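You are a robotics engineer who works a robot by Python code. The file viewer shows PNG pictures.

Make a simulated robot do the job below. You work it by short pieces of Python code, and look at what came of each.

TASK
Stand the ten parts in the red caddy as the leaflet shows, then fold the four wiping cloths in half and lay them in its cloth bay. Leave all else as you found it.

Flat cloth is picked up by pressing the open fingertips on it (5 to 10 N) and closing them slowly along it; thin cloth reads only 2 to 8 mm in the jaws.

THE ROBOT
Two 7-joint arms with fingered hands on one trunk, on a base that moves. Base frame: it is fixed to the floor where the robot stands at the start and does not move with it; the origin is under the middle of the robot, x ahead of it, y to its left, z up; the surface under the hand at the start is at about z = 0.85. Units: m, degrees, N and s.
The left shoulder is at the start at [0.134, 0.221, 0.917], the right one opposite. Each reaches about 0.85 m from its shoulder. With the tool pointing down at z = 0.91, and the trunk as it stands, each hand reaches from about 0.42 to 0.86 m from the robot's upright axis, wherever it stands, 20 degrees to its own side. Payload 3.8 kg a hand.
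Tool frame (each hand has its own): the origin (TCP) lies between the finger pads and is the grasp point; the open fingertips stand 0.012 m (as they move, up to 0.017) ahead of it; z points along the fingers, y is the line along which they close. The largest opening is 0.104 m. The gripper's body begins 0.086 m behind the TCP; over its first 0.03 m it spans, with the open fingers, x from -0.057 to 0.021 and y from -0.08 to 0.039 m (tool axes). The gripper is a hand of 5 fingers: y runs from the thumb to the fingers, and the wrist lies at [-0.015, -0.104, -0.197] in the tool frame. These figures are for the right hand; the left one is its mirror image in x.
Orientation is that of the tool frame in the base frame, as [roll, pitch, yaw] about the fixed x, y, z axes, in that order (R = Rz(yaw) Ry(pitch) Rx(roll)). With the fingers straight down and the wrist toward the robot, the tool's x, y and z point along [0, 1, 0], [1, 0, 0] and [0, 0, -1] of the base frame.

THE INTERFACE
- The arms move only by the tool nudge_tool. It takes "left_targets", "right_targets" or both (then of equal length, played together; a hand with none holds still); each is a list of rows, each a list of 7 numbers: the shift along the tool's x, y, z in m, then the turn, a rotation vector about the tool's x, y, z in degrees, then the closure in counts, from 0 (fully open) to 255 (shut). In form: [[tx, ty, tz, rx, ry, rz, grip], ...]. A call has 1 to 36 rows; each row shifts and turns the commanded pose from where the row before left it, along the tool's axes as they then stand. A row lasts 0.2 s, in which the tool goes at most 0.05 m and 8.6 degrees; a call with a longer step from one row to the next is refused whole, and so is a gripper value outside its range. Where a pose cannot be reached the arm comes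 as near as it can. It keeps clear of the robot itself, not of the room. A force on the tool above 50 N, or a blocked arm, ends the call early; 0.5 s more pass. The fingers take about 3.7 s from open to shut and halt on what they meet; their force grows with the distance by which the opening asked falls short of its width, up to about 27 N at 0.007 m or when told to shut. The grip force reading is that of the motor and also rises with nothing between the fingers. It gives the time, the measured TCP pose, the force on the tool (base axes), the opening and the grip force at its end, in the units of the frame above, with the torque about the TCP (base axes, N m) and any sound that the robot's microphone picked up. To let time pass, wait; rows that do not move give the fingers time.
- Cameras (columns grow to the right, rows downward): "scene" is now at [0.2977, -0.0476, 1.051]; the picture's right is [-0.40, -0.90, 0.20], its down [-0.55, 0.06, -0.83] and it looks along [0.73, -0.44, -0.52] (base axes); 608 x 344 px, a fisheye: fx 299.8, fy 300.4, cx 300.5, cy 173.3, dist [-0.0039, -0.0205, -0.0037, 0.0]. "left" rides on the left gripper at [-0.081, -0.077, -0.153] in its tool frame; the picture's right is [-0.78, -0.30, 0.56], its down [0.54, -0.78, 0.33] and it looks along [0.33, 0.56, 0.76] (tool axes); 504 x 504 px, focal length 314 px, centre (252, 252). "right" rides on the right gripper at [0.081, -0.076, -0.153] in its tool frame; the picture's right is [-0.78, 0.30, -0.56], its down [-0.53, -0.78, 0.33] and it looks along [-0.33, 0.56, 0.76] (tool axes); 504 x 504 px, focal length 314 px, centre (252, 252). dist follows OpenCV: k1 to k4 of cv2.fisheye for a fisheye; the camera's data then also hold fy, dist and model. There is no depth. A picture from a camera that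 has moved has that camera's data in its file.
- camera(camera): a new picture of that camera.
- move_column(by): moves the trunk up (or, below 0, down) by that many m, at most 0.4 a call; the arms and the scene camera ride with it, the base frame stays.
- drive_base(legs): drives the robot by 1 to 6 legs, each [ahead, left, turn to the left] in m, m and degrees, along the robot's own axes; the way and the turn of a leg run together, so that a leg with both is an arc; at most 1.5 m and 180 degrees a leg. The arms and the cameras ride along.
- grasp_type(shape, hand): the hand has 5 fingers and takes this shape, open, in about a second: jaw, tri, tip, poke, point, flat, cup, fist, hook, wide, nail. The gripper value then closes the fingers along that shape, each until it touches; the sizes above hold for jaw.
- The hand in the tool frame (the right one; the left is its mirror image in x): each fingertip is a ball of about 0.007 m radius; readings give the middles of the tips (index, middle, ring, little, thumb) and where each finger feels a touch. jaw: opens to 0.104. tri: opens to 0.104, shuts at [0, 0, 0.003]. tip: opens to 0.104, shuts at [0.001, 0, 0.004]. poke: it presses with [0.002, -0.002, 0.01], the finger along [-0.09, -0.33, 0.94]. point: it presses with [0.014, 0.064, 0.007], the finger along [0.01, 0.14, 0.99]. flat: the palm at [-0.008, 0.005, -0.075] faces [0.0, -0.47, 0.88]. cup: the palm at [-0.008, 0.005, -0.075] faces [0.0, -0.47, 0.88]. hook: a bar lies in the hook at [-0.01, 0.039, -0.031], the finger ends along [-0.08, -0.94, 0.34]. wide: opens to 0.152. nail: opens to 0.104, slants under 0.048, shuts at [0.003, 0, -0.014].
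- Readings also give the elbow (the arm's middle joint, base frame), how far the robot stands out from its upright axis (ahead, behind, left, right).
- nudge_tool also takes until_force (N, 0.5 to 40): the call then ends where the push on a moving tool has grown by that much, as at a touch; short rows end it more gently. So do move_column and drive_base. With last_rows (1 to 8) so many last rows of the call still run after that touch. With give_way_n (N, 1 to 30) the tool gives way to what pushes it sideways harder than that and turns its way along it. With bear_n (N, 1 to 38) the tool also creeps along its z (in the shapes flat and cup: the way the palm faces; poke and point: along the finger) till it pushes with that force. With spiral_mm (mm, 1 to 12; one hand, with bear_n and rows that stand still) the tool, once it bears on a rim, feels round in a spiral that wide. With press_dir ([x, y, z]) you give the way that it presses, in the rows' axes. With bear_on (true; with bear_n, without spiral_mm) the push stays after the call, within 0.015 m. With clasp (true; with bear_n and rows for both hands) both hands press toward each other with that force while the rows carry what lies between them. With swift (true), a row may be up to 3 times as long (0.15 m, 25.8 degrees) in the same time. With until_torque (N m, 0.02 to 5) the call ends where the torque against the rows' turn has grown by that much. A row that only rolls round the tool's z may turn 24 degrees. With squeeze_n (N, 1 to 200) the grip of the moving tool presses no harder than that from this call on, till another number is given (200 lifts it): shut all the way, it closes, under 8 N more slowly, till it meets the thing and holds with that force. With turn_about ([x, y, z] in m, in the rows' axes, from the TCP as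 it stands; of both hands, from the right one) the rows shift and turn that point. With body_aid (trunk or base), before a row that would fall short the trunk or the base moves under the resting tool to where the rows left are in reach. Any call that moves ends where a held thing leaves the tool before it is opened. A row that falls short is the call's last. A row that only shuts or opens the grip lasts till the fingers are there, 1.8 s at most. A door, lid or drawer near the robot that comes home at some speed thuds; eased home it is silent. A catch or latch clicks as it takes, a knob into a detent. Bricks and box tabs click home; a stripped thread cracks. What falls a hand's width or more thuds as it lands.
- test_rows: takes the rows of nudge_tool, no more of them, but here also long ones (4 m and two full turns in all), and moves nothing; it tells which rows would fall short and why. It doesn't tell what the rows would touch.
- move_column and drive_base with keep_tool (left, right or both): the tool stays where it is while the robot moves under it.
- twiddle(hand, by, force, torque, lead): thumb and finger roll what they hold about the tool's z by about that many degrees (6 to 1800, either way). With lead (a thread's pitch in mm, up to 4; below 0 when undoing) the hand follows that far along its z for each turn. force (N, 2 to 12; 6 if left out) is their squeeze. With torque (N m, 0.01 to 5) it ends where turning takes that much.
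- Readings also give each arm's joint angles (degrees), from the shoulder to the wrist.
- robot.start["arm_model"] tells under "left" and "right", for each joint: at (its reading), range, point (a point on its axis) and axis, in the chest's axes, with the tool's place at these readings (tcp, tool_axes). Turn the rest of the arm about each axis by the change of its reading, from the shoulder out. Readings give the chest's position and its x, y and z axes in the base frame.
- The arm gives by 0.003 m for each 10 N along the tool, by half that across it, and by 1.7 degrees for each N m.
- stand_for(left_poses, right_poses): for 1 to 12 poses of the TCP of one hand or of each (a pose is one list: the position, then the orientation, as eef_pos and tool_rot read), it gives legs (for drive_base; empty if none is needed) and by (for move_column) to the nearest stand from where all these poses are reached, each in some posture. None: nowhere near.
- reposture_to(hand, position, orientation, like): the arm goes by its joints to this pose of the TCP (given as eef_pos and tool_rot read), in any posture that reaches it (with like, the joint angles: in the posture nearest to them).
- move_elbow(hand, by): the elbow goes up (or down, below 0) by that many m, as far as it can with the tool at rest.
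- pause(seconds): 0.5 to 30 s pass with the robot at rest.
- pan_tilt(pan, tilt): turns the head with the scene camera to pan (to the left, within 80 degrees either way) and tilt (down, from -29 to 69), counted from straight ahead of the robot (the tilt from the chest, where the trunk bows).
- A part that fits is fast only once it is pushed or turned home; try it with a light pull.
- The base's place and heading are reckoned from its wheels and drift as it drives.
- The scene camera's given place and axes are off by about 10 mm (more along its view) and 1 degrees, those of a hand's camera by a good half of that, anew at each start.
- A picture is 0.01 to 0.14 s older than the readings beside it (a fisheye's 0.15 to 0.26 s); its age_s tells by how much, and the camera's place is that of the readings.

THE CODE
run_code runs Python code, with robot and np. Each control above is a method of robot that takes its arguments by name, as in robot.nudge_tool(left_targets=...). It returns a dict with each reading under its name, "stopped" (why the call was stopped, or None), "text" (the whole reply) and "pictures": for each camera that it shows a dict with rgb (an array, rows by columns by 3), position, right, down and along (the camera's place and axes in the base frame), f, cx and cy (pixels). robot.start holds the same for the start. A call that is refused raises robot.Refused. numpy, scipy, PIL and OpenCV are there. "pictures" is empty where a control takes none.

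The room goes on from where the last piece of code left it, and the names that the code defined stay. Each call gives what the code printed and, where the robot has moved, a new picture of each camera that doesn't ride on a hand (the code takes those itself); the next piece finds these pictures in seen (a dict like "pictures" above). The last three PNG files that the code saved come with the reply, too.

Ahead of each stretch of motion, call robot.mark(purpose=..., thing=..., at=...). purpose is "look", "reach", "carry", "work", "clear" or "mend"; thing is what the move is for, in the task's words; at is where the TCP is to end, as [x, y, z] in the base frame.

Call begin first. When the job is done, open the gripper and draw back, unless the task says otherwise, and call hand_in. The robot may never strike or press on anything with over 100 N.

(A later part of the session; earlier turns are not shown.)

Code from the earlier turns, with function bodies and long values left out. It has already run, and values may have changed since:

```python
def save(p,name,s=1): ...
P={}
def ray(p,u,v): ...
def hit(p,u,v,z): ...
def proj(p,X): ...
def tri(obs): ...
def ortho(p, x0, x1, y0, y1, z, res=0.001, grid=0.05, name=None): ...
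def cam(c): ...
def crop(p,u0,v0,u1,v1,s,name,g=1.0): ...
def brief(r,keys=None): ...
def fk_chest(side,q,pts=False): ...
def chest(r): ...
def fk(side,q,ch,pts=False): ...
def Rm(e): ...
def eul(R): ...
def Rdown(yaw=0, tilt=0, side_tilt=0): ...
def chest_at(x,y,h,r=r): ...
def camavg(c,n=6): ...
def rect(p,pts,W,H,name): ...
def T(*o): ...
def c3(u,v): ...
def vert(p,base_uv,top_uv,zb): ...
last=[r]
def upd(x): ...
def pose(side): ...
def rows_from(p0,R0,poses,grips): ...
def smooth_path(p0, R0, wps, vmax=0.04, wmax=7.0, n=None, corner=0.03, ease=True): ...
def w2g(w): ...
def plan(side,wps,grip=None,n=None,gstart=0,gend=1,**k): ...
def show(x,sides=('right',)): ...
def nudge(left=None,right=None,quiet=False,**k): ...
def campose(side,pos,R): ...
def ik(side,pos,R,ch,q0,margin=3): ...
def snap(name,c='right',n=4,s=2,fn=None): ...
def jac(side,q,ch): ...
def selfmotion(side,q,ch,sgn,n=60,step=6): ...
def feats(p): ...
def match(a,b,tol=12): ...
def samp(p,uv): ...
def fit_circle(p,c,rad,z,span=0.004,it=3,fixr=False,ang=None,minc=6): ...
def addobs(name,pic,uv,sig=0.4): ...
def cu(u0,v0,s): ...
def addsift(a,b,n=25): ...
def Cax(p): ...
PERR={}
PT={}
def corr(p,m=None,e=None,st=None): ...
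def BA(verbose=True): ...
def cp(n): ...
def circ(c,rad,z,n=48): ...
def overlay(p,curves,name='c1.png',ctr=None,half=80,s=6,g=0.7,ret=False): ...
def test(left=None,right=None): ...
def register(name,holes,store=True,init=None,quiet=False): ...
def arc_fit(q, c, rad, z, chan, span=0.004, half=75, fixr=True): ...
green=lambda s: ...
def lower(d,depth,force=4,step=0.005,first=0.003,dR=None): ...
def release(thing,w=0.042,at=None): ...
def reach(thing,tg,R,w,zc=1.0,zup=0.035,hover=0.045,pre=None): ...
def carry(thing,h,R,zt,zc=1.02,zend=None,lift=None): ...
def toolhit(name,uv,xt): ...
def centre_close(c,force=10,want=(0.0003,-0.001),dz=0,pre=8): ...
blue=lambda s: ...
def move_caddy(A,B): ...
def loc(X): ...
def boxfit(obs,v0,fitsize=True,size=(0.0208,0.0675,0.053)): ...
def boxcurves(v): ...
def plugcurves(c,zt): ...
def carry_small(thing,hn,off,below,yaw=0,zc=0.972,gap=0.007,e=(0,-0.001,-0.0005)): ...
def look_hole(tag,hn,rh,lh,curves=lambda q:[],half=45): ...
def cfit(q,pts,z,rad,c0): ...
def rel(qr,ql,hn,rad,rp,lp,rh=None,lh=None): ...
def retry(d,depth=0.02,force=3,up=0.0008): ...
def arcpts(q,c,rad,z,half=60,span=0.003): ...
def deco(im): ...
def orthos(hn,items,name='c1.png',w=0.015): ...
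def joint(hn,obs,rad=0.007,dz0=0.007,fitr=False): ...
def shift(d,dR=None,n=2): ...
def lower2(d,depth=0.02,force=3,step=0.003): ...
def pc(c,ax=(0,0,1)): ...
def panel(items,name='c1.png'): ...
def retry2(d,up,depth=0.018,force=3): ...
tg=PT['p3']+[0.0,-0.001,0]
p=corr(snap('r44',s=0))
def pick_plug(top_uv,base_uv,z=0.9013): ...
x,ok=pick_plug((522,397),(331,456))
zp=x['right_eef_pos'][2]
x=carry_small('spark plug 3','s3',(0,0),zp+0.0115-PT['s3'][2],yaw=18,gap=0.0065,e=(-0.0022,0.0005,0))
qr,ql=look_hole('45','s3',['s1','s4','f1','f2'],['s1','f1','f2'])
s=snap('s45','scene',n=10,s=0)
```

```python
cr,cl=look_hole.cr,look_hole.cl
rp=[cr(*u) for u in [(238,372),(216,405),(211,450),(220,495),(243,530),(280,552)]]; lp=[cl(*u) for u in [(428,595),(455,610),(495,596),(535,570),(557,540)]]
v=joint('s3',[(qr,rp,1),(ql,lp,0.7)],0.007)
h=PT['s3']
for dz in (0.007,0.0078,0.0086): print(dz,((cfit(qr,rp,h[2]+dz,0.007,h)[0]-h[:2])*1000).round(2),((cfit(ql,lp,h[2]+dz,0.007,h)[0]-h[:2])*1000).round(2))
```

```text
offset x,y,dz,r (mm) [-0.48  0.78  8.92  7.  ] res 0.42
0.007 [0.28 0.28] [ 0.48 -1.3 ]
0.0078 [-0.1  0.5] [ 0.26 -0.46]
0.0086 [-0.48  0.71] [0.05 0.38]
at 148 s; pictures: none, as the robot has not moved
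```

```python
robot.mark(purpose='work',thing='spark plug 3',at=[0.3496,-0.5097,0.905])
x=lower2((0.0008,-0.0009),depth=0.026,force=3.5); print('seat expected',zp+0.0033)
qr,ql=look_hole('46','s3',['s1','s4','f1'],['s1','f1','f2'])
```

```text
t 149.1 stopped: stopped in row 6 (right hand): the force on the tool changed by as much as was asked; the commanded pose now lies on the row's line, as far along as the tool got
right [0.3498, -0.5098, 0.9159] [179.7, -0.1, 108.1] F [0.1, 0.0, -0.5] T [0.0, 0.01, 0.0] w 0.0017 gf 8.1 q [49.1, 10.6, -67.5, 108.9, 18.2, -88.9, 51.3]
  right_touch : [[0.0006, 0.0026, 0.0048], None, None, None, [0.0008, -0.0059, 0.0042]]
  right joints allow a turn about the tool's z of : [40.0, -180.0]
  stopped in row 6 (right hand) : the force on the tool changed by as much as was asked; the commanded pose now lies on the row's line, as far along as the tool got
seat expected 0.9047
r46 err deg [ 0.06 -0.01  0.  ] mm [-0.  -0.4 -0.2] n 3 res 0.05
 skip f1 (array([ 0.3303, -0.6189]), np.float64(0.009225079940413428), np.float64(0.447298591480661), 50)
l46 err deg [-0.02 -0.   -0.11] mm [0.  0.  0.5] n 2 res 0.03
crop 198 274 9
crop 300 78 15
at 149 s; pictures: scene, c1.png, c2.png
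```

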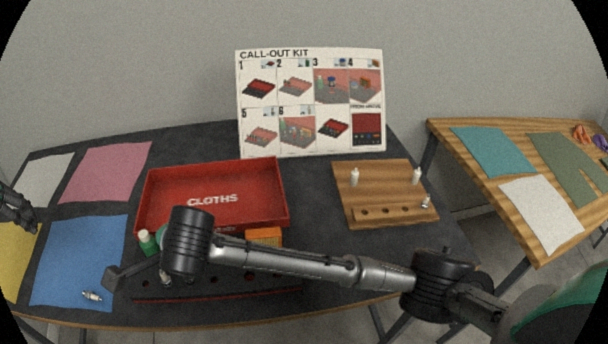

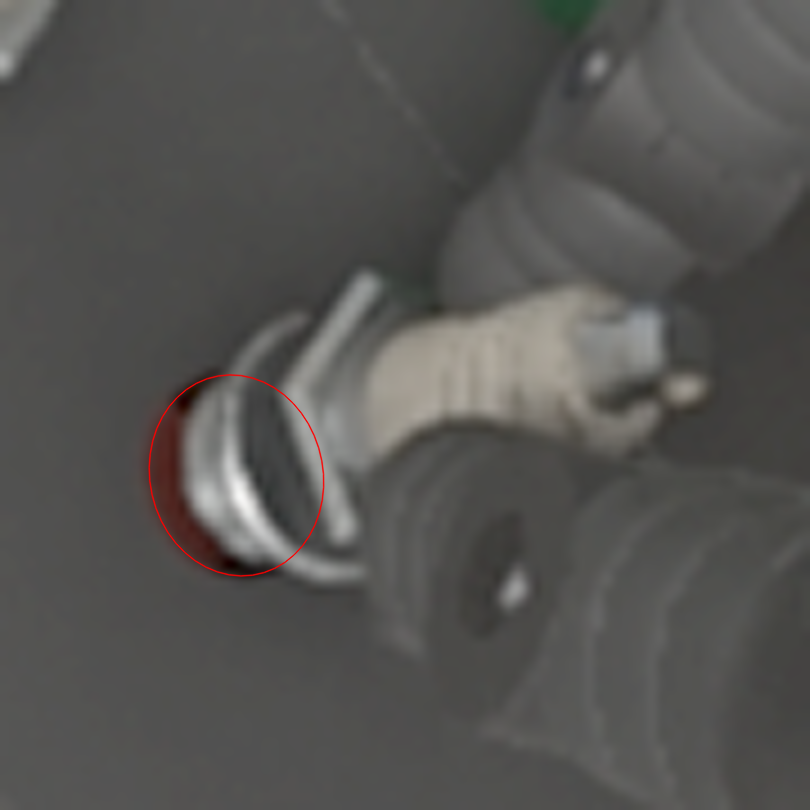

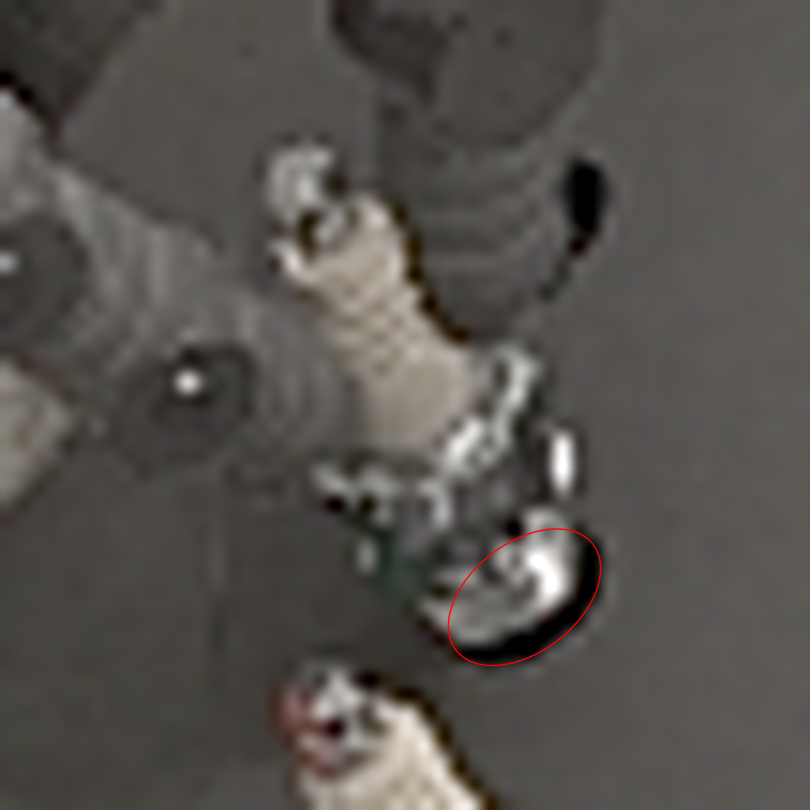

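```python
cr,cl=look_hole.cr,look_hole.cl; PERR['l46']=PERR['l45']; ql=cp('l46')
rp=[cr(*u) for u in [(207,385),(186,420),(181,462),(191,505),(214,540),(250,563)]]; lp=[cl(*u) for u in [(432,625),(467,646),(510,635),(550,607),(572,570)]]
v=joint('s3',[(qr,rp,1),(ql,lp,0.7)],0.007)
for dz in (0.0,0.002,0.0035,0.005): print(dz,((cfit(qr,rp,h[2]+dz,0.007,h)[0]-h[:2])*1000).round(2),((cfit(ql,lp,h[2]+dz,0.007,h)[0]-h[:2])*1000).round(2))
panel([('46','s3',tuple(v[:3]*1000),(0,0,1)),('40','s2',(0.3,0.5,4.8),(0.04,0.03,1))])
s=snap('s46','scene',n=12,s=0); crop(s,155,262,225,294,16,'c3.png',0.6)
q=cp('l35'); c=np.array([0.366,-0.257,0.86]); crop(q,int(proj(q,c)[0])-14,int(proj(q,c)[1])-20,int(proj(q,c)[0])+14,int(proj(q,c)[1])+10,24,'c2.png',0.6)
```

```text
offset x,y,dz,r (mm) [ 0.71 -0.29  2.77  7.  ] res 0.43
0.0 [ 1.89 -1.03] [ 1.79 -3.21]
0.002 [ 0.94 -0.49] [ 1.26 -1.14]
0.0035 [ 0.23 -0.08] [0.86 0.41]
0.005 [-0.48  0.32] [0.47 1.96]
crop 203 279 8
crop 307 85 16
crop 201 282 8
crop 306 112 16
at 149 s; pictures: c1.png, c3.png, c2.png
```

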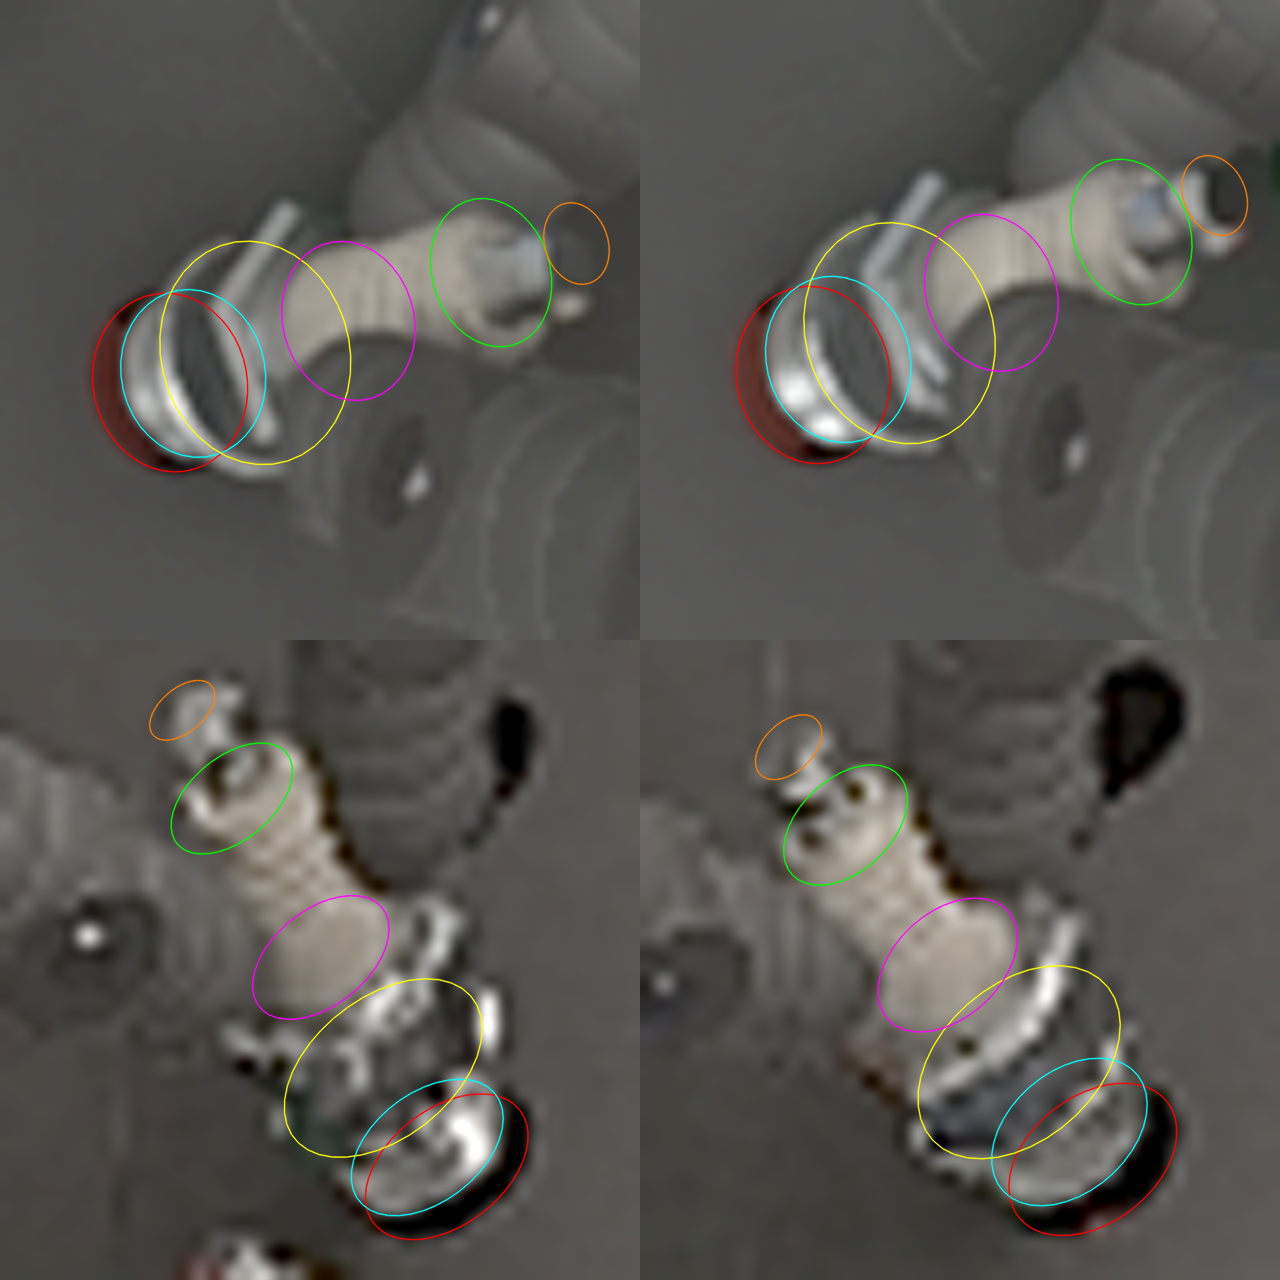

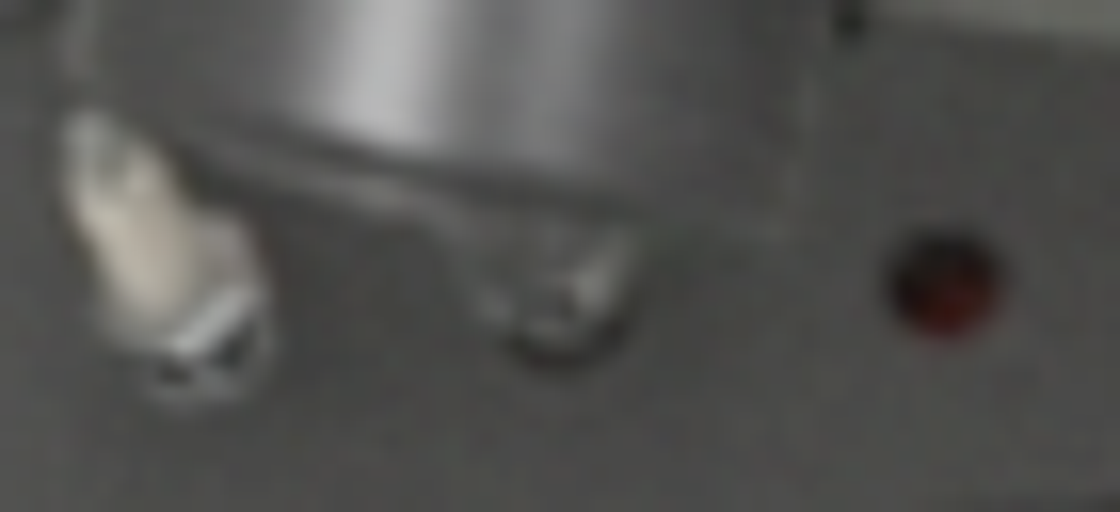

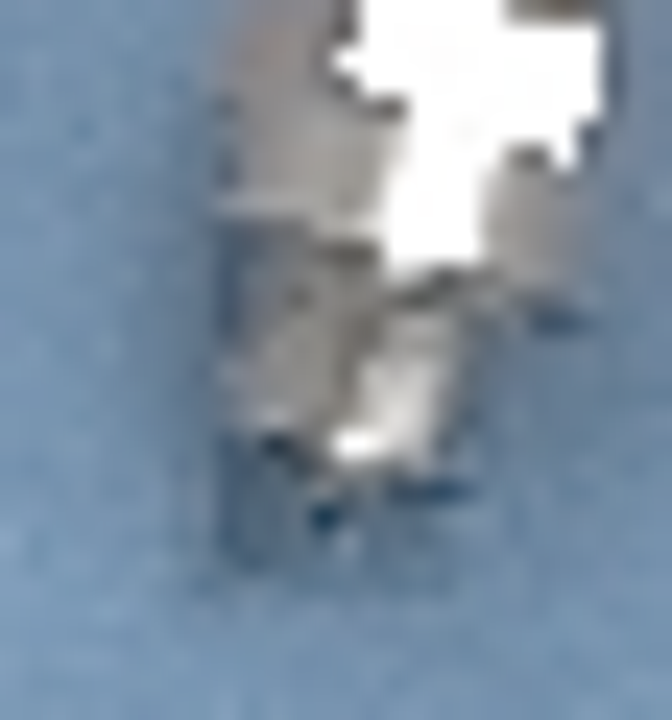

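```python
x=retry2((-0.0007,0.0002),0.0008,depth=0.021,force=3.5); print('seat expected',zp+0.0033)
qr,ql=look_hole('47','s3',['s1','s4','f1'],['s1','f1','f2'])
```

```text
t 151.1 stopped: stopped in row 7 (right hand): the force on the tool changed by as much as was asked; the commanded pose now lies on the row's line, as far along as the tool got
right [0.349, -0.5099, 0.9123] [179.7, -0.1, 108.1] F [-0.3, 0.1, -0.9] T [0.02, -0.02, -0.01] w 0.0017 gf 7.7 q [48.8, 10.7, -67.7, 108.8, 17.8, -88.6, 51.4]
  right_touch : [[0.0009, 0.0024, 0.0042], None, None, None, [0.0006, -0.0061, 0.0031]]
  right joints allow a turn about the tool's z of : [40.0, -180.0]
  stopped in row 7 (right hand) : the force on the tool changed by as much as was asked; the commanded pose now lies on the row's line, as far along as the tool got
seat expected 0.9047
r47 err deg [ 0.08 -0.01  0.02] mm [-0.3 -0.5  0.1] n 3 res 0.09
 skip f2 (array([ 0.3267, -0.6707]), np.float64(0.011948131930257724), np.float64(0.37009583990606476), 56)
l47 err deg [-0.   -0.01 -0.16] mm [ 0.1 -0.   0.6] n 2 res 0.06
crop 201 272 9
crop 300 78 15
at 151 s; pictures: scene, c1.png, c2.png
```

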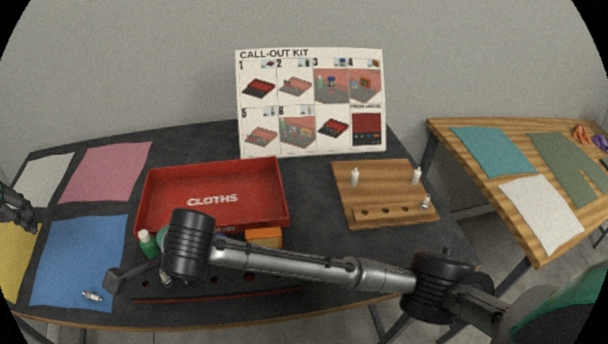

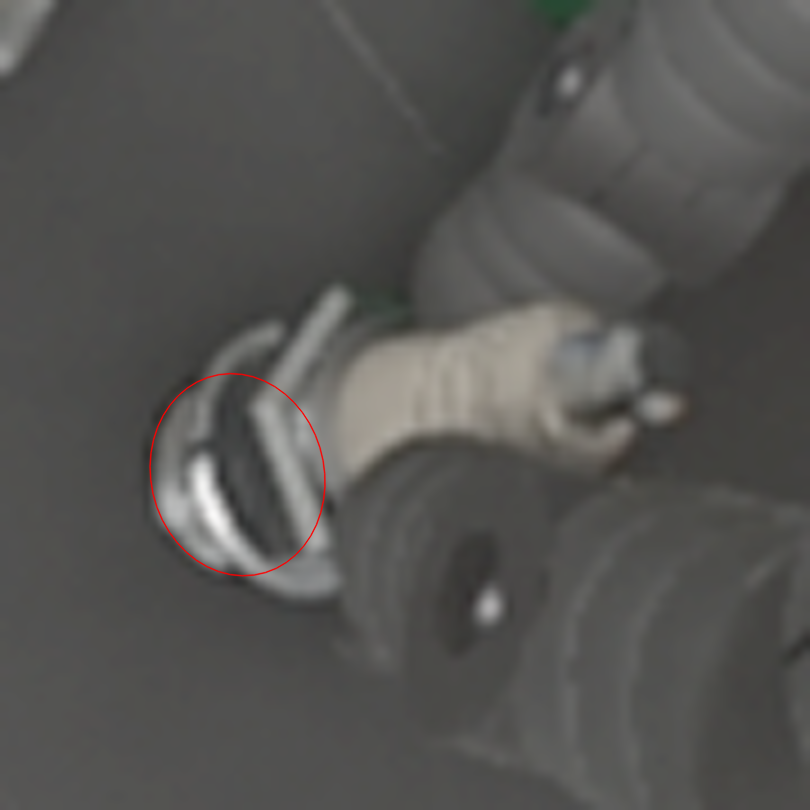

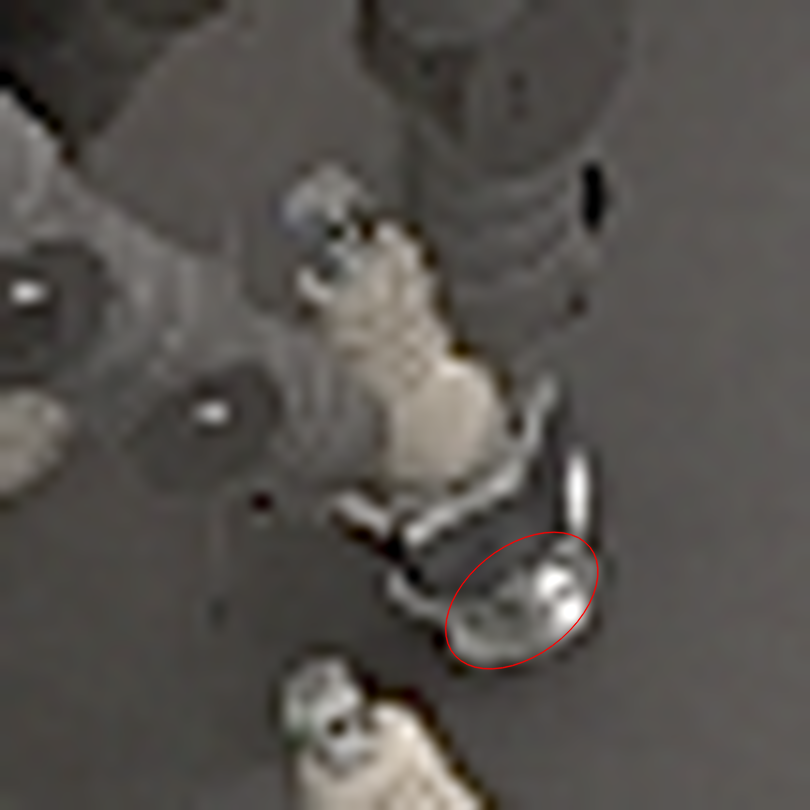

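```python
x=retry2((0.0005,-0.0002),0.0005,depth=0.016,force=4.5); print('seat expected',zp+0.0033)
qr,ql=look_hole('48','s3',['s1','s4','f1'],['s1','f1','f2'])
```

```text
t 153.1 stopped: stopped in row 7 (right hand): the force on the tool changed by as much as was asked; the commanded pose now lies on the row's line, as far along as the tool got
right [0.3494, -0.5096, 0.9104] [179.7, -0.1, 108.1] F [0.4, 0.2, -3.1] T [0.04, -0.02, 0.0] w 0.0017 gf 7.9 q [48.5, 10.7, -67.8, 108.6, 17.6, -88.4, 51.3]
  right_touch : [[0.0008, 0.0041, 0.0049], None, None, None, [0.0012, -0.0062, 0.0034]]
  right joints allow a turn about the tool's z of : [40.0, -180.0]
  stopped in row 7 (right hand) : the force on the tool changed by as much as was asked; the commanded pose now lies on the row's line, as far along as the tool got
seat expected 0.9047
r48 err deg [ 0.07 -0.01  0.05] mm [-0.1 -0.2 -0.1] n 3 res 0.07
l48 err deg [ 0.01 -0.02 -0.21] mm [0.3 0.1 0.5] n 3 res 0.1
crop 203 272 9
crop 300 78 15
at 153 s; pictures: scene, c1.png, c2.png
```

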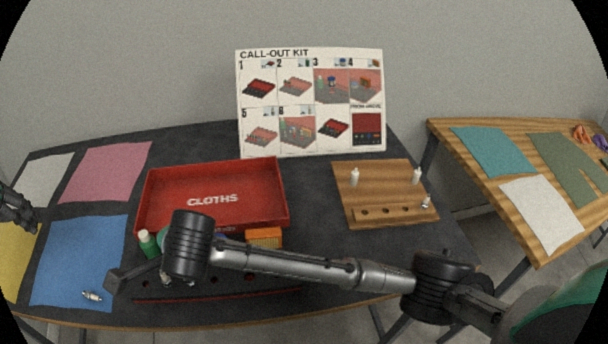

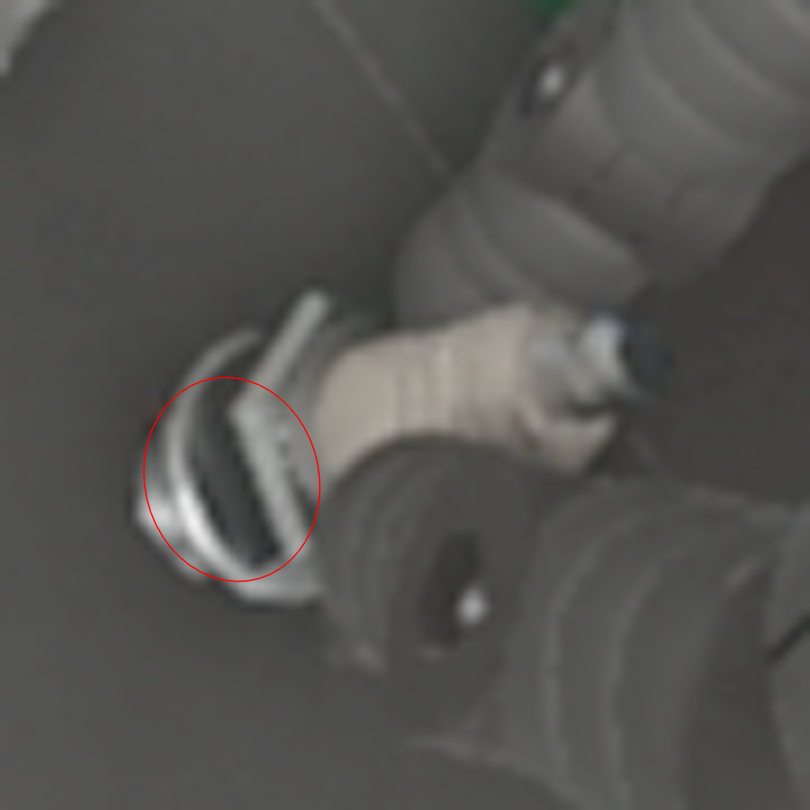

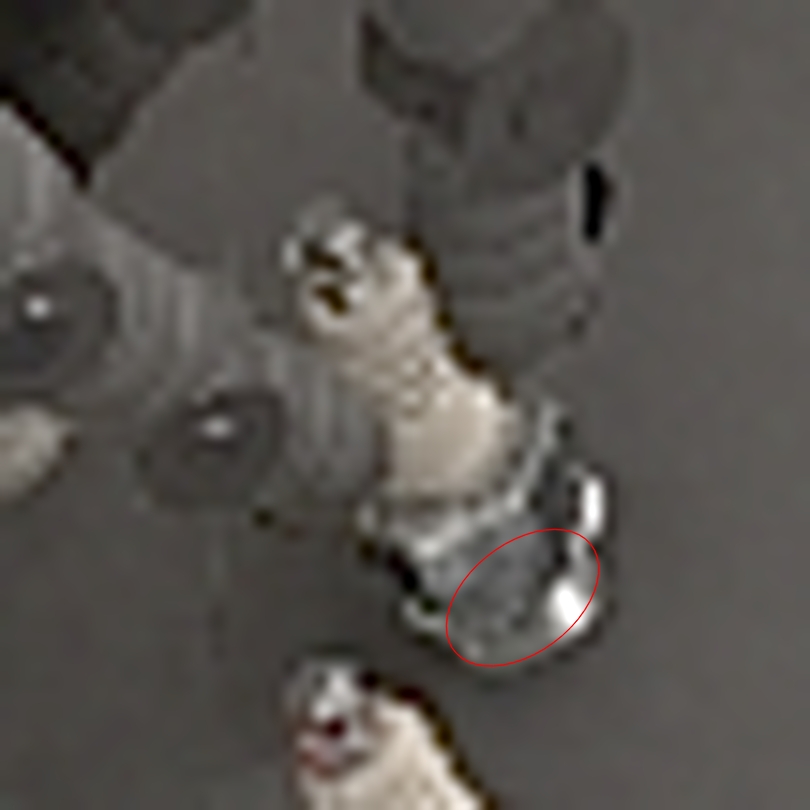

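```python
p0,R0=pose('right'); ps=[(p0+[0,0,-z],R0) for z in np.arange(0.0015,0.0101,0.0015)]
x=nudge(right=rows_from(p0,R0,ps,[255]*len(ps)),until_force=9); print('seat expected',zp+0.0033)
qr,ql=look_hole('49','s3',['s1','s4','f1'],['s1','f1','f2'])
```

```text
t 154.6 stopped: None
right [0.3499, -0.5092, 0.9056] [179.9, -0.2, 108.1] F [-0.2, -0.4, 6.9] T [0.04, 0.01, 0.01] w 0.0017 gf 8.3 q [48.2, 10.7, -67.8, 107.9, 17.5, -87.6, 51.1]
  right_touch : [[0.0011, 0.0033, 0.0043], None, None, None, [0.0006, -0.0055, 0.0045]]
  right joints allow a turn about the tool's z of : [50.0, -180.0]
seat expected 0.9047
r49 err deg [ 0.11 -0.01  0.02] mm [-0.3 -1.   0.9] n 3 res 0.19
 skip f1 (array([ 0.3313, -0.6183]), np.float64(0.010694939010554357), np.float64(0.6388259745882356), 41)
l49 err deg [-0.02 -0.01 -0.16] mm [ 0.3 -0.   0.7] n 2 res 0.05
crop 206 271 9
crop 300 78 15
at 155 s; pictures: scene, c1.png, c2.png
```

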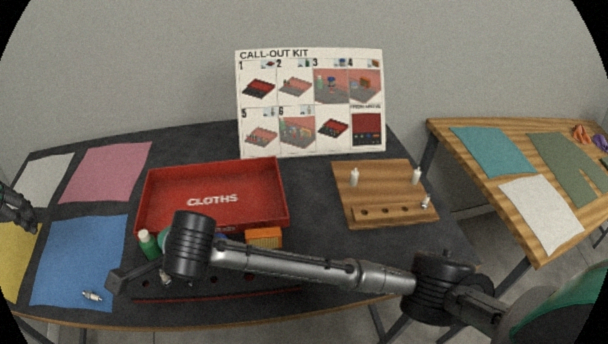

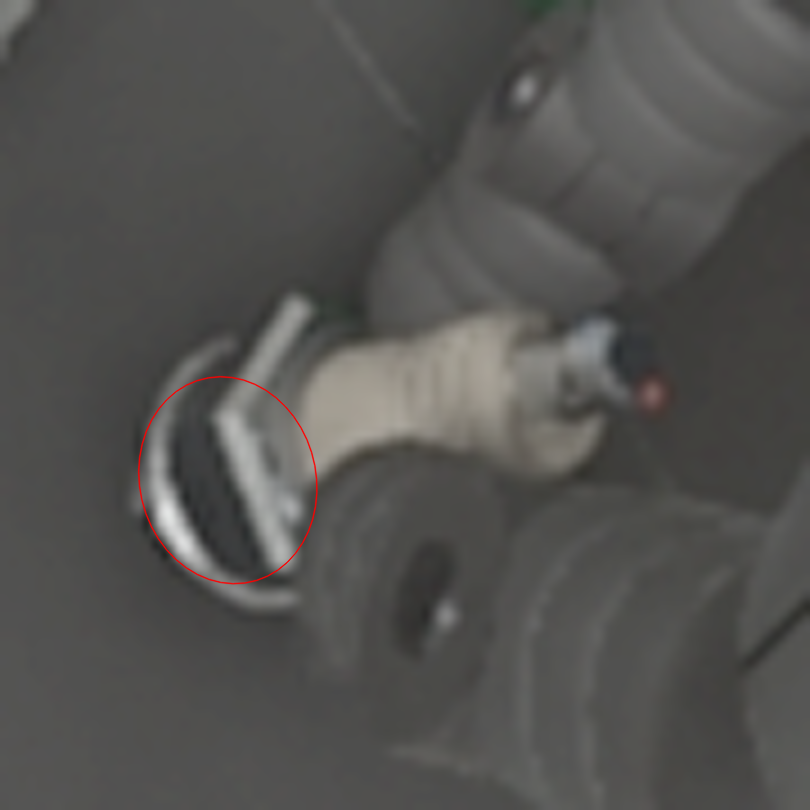

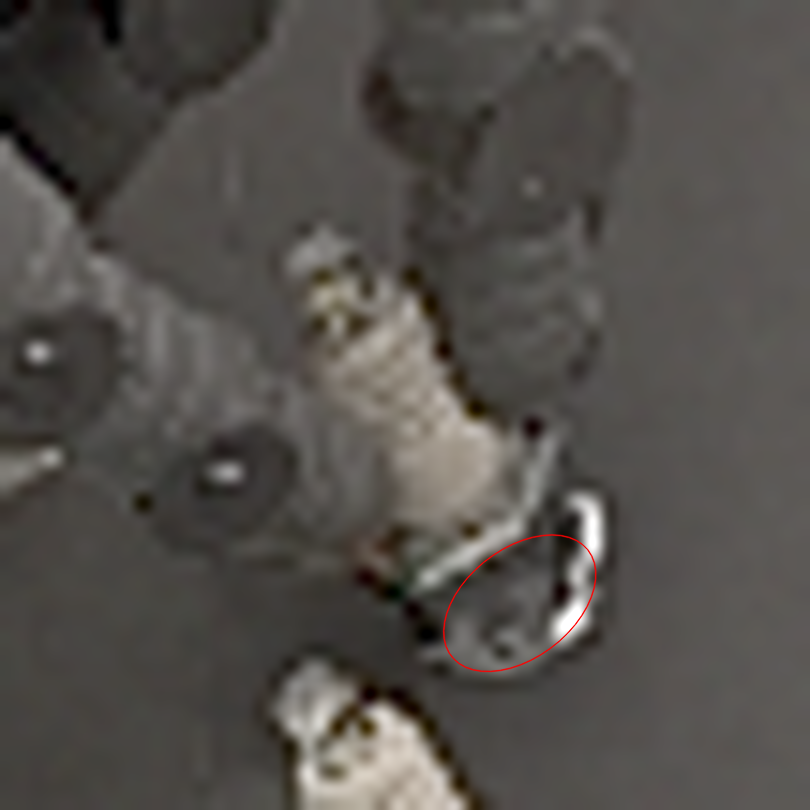

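```python
p0,R0=pose('right'); ps=[(p0+[0,0,-z],R0) for z in np.arange(0.0015,0.0061,0.0015)]
x=nudge(right=rows_from(p0,R0,ps,[255]*len(ps)),until_force=6); print('seat expected',zp+0.0033)
qr,ql=look_hole('50','s3',['s1','s4','f1'],['s1','f1','f2'])
```

```text
t 155.8 stopped: None
right [0.3496, -0.5092, 0.9017] [179.8, -0.3, 108.1] F [-0.2, 0.4, 9.7] T [0.02, 0.0, 0.0] w 0.0017 gf 8.5 q [47.8, 10.9, -68.1, 107.7, 17.1, -87.0, 51.2]
  right_touch : [[0.0017, 0.0029, 0.0051], None, None, None, [0.0015, -0.0051, 0.0049]]
  right joints allow a turn about the tool's z of : [50.0, -170.0]
seat expected 0.9047
r50 err deg [ 0.1  -0.01  0.03] mm [-0.2 -0.4  0.3] n 3 res 0.09
 skip f1 (array([ 0.3314, -0.6189]), np.float64(0.010933400981667635), np.float64(1.1502906748748454), 48)
l50 err deg [-0.04 -0.   -0.08] mm [0.1 0.  0.6] n 2 res 0.02
crop 211 270 9
crop 300 78 15
at 156 s; pictures: scene, c1.png, c2.png
```

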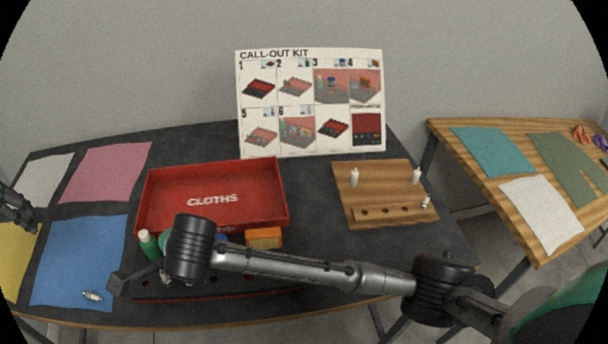

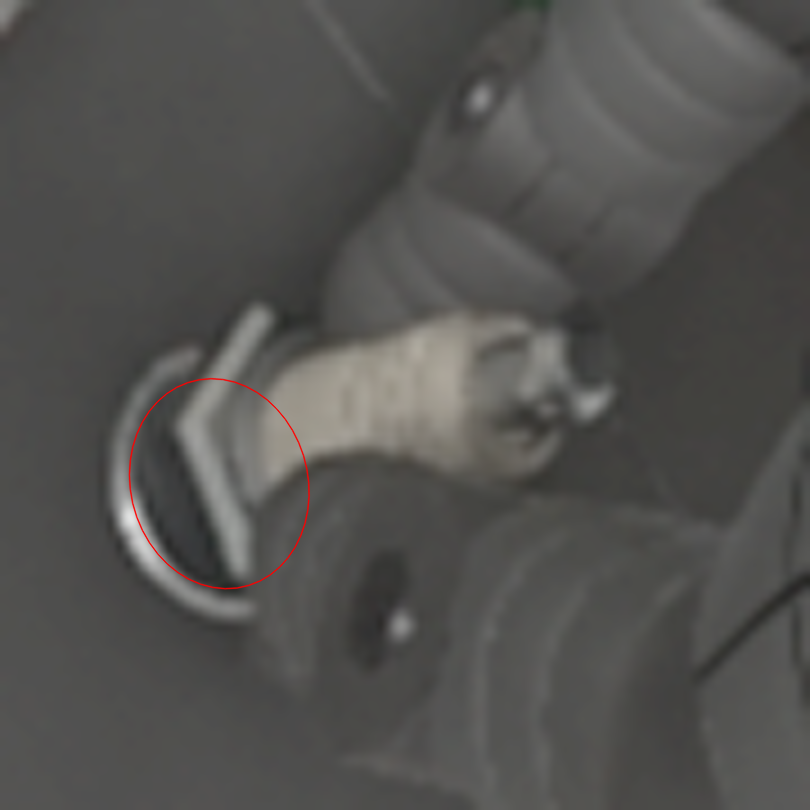

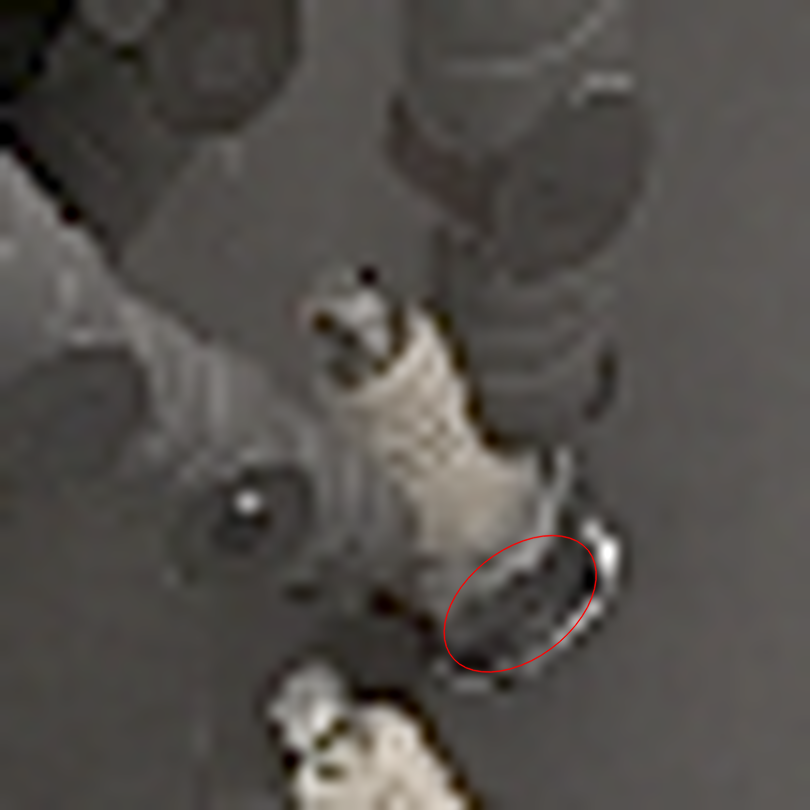

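```python
p0,R0=pose('right'); robot.mark(purpose='clear',thing='spark plug 3',at=(p0+[0,0,0.04]).tolist())
x=nudge(right=[[0,0,-0.004,0,0,0,255],[0,0,0,0,0,0,w2g(0.022)]]); 
tg=PT['p4']+[0.0005,-0.0013,0]; tg[2]=0.9005
x=reach('spark plug 4',tg,Rdown(5),0.026,zc=0.972,zup=0.05,hover=0.04); print(x['right_fingertips'],x['right_elbow'])
p=corr(snap('r51',s=0)); overlay(p,plugcurves(p['tcp'],0.9165),half=60,s=7)
snap('l51','left',s=0); crop(P['l51'],280,60,380,200,6,'c2.png',0.6)
```

```text
t 157.5 stopped: None
right [0.3493, -0.5102, 0.8993] [-179.9, -0.1, 108.1] F [-0.1, 0.0, -0.2] T [0.0, -0.02, -0.02] w 0.023 gf 0.1 q [47.7, 10.9, -68.2, 107.7, 17.1, -87.1, 51.1]
  right joints allow a turn about the tool's z of : [50.0, -170.0]
rows 22
TEST: every row is in reach
t 162.2 stopped: None
right [0.3774, -1.0441, 0.8999] [179.8, -0.3, 95.1] F [-0.2, -0.2, 0.0] T [0.02, -0.02, 0.0] w 0.026 gf 0.0 q [14.8, 79.6, -21.8, 101.2, 74.5, -44.0, 5.7]
  right joints allow a turn about the tool's z of : [170.0, -160.0]
[[0.0012, 0.0194, 0.004], [-0.0078, -0.0043, -0.0484], [-0.025, -0.0071, -0.0553], [-0.0357, -0.0076, -0.0616], [-0.0001, -0.0206, 0.0031]] [-0.0489, -1.092, 1.1541]
crop 199 254 7
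at 162 s; pictures: scene, c1.png, c2.png
```

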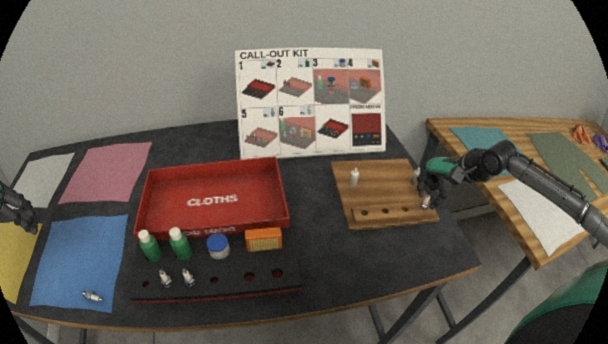

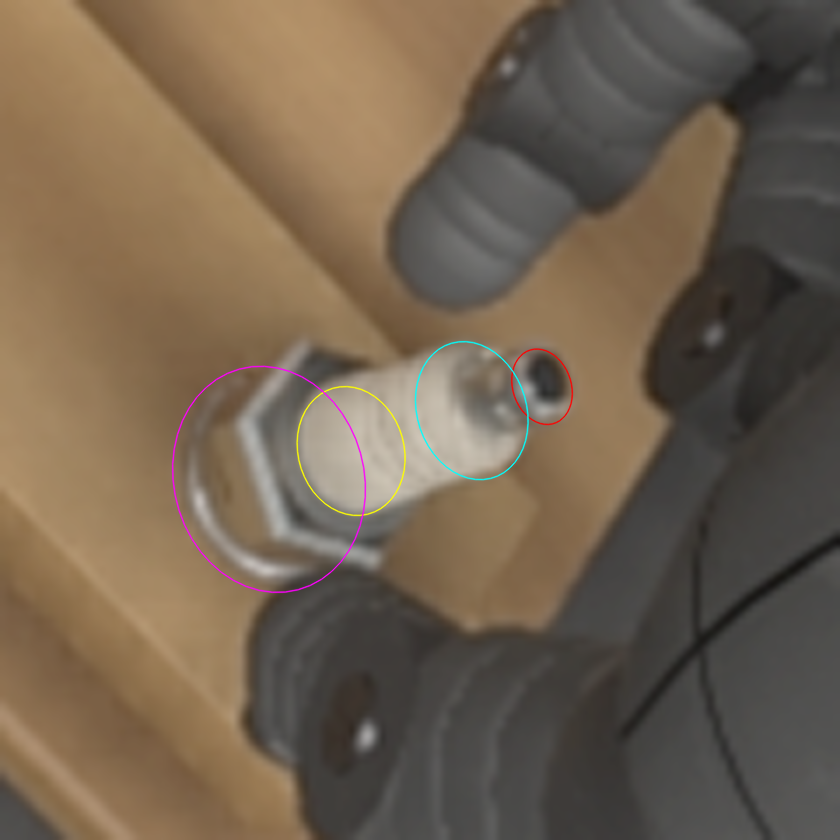

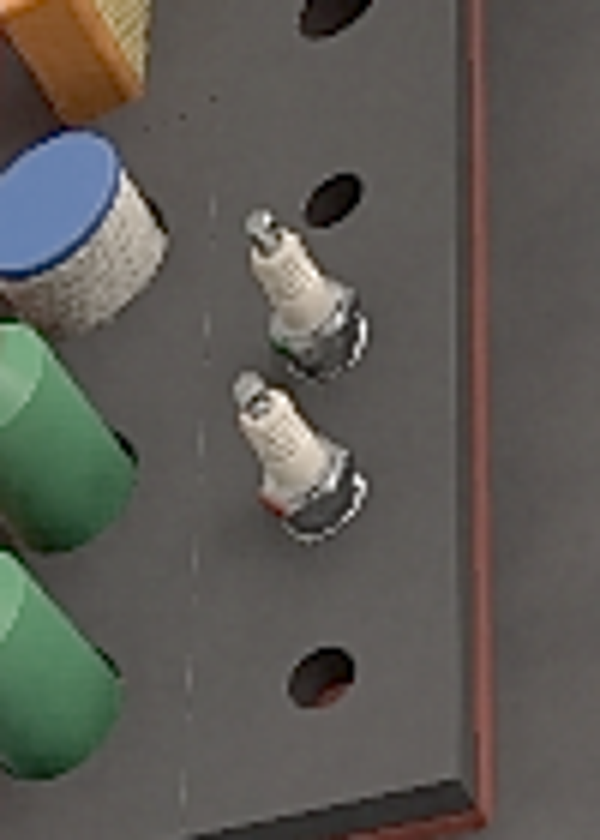

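```python
def pick_plug(top_uv,base_uv,z=0.9013):
    oc=overlay.cu; a=hit(p,*oc(*top_uv),0.9165); b=hit(p,*oc(*base_uv),0.8885); print(a,b)
    x=centre_close((a+b)/2,8,want=(0.0006,0.0003),pre=6,dz=z-last[0]['right_eef_pos'][2]); t=x.get('right_touch')
    return x,bool(t and t[0] and t[4] and t[0][1]-t[4][1]>0.006)
x,ok=pick_plug((545,385),(350,448),0.9005); zp=x['right_eef_pos'][2]
if ok:
    x=carry_small('spark plug 4','s4',(0,0),zp+0.0115-PT['s4'][2],yaw=35,gap=0.006,e=(-0.002,0.0003,0))
    look_hole.er=PERR['r45']; look_hole.el=PERR['l45']
    qr,ql=look_hole('52','s4',['s1','f1','f2'],['s1','f1','f2'])
```

```text
[ 0.3777 -1.0443  0.9165] [ 0.3775 -1.0439  0.8885]
shift [-0.0006 -0.0001 -0.0006]
t 164.3 stopped: None
right [0.3773, -1.0451, 0.9009] [179.8, -0.2, 95.1] F [0.1, -0.2, -0.1] T [0.01, -0.01, 0.0] w 0.0053 gf 7.8 q [14.7, 79.9, -21.7, 101.2, 74.7, -43.9, 5.6]
  left_mean force : [-0.13, 0.04, -0.1]
  right_mean force : [-0.01, -0.14, -0.03]
  right_touch : [[0.0005, 0.0056, 0.0045], None, None, None, [0.0001, -0.0046, 0.0029]]
  right joints allow a turn about the tool's z of : [170.0, -160.0]
rows 20
TEST: every row is in reach
t 168.8 stopped: None
right [0.3442, -0.554, 0.9166] [-179.8, 0.0, 124.7] F [-0.1, -0.2, -0.4] T [0.03, -0.02, -0.01] w 0.0059 gf 8.0 q [45.9, 21.1, -60.8, 115.2, 30.5, -80.7, 31.1]
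  right_touch : [[0.0004, 0.0049, 0.004], None, None, None, [0.0004, -0.0036, 0.0024]]
  right joints allow a turn about the tool's z of : [60.0, -200.0]
 skip f2 (array([ 0.3245, -0.6706]), np.float64(0.010544029731245914), np.float64(0.051527740440171846), 30)
r52 err deg [ 0.01  0.   -0.01] mm [-0.2  0.2 -0.3] n 2 res 0.0
 skip f1 (array([ 0.3333, -0.6191]), np.float64(0.011490980212447089), np.float64(0.4549189832709962), 58)
l52 err deg [-0.  -0.  -0.1] mm [-0.1 -0.5  0.5] n 2 res 0.04
crop 197 276 9
crop 301 53 15
at 169 s; pictures: scene, c1.png, c2.png
```

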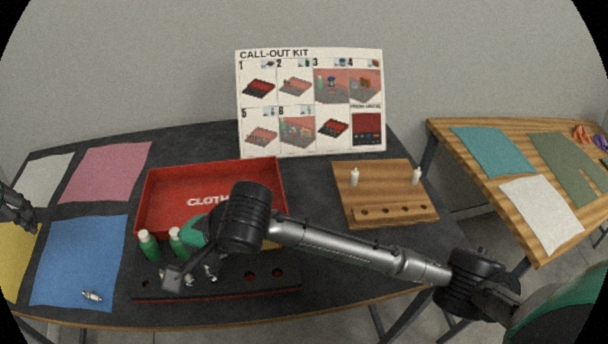

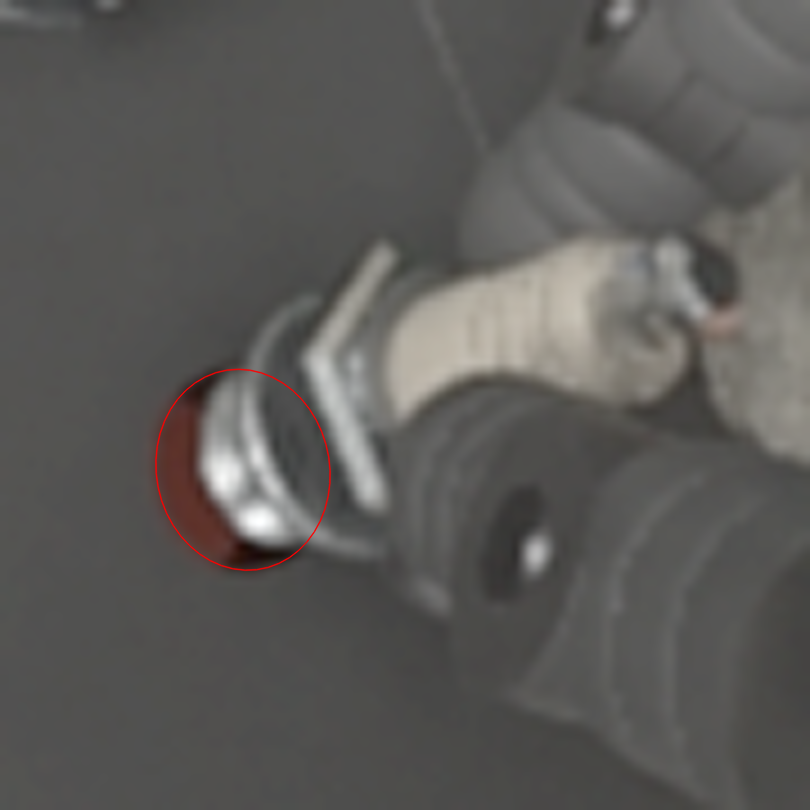

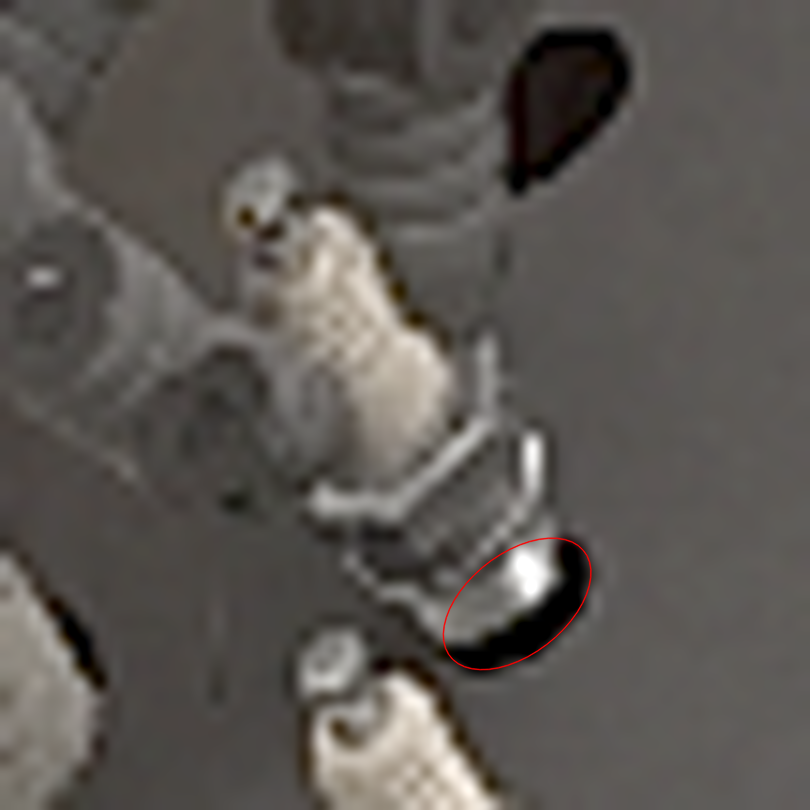

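```python
cr,cl=look_hole.cr,look_hole.cl; h=PT['s4']
rp=[cr(*u) for u in [(222,375),(203,410),(199,450),(208,490),(231,523),(268,544)]]; lp=[cl(*u) for u in [(425,630),(455,645),(495,628),(535,603),(557,565)]]
v=joint('s4',[(qr,rp,1),(ql,lp,0.7)],0.007)
for dz in (0.0035,0.0045,0.0055): print(dz,((cfit(qr,rp,h[2]+dz,0.007,h)[0]-h[:2])*1000).round(2),((cfit(ql,lp,h[2]+dz,0.007,h)[0]-h[:2])*1000).round(2))
print('tcp based dz',last[0]['right_eef_pos'][2]-zp-0.0113)
```

```text
offset x,y,dz,r (mm) [1.21 0.25 4.15 7.  ] res 0.35
0.0035 [1.52 0.17] [ 1.47 -0.53]
0.0045 [0.99 0.3 ] [1.22 0.64]
0.0055 [0.47 0.44] [0.98 1.81]
tcp based dz 0.004399999999999937
at 169 s; pictures: none, as the robot has not moved
```

```python
robot.mark(purpose='work',thing='spark plug 4',at=[0.343,-0.5543,0.904])
x=lower2((-0.0012,-0.0003),depth=0.021,force=6); print('seat expected',zp+0.0033)
qr,ql=look_hole('53','s4',['s1','f1'],['s1','f2'])
```

```text
t 171.1 stopped: stopped in row 8 (right hand): the force on the tool changed by as much as was asked; the commanded pose now lies on the row's line, as far along as the tool got
right [0.3428, -0.5546, 0.9032] [-179.8, 0.0, 124.7] F [0.0, -0.2, 0.2] T [0.0, -0.04, -0.03] w 0.0056 gf 8.5 q [44.6, 21.6, -61.6, 114.6, 29.2, -78.9, 30.9]
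  right_touch : [[0.0014, 0.0039, 0.0036], None, None, None, [0.0003, -0.0052, 0.0026]]
  right joints allow a turn about the tool's z of : [60.0, -200.0]
  stopped in row 8 (right hand) : the force on the tool changed by as much as was asked; the commanded pose now lies on the row's line, as far along as the tool got
seat expected 0.9042
r53 err deg [ 0.01  0.   -0.  ] mm [-0.4  0.3 -0.1] n 2 res 0.0
l53 err deg [ 0.02 -0.02 -0.21] mm [ 0.4 -0.1  0.7] n 2 res 0.08
crop 211 270 9
crop 301 53 15
at 171 s; pictures: scene, c1.png, c2.png
```

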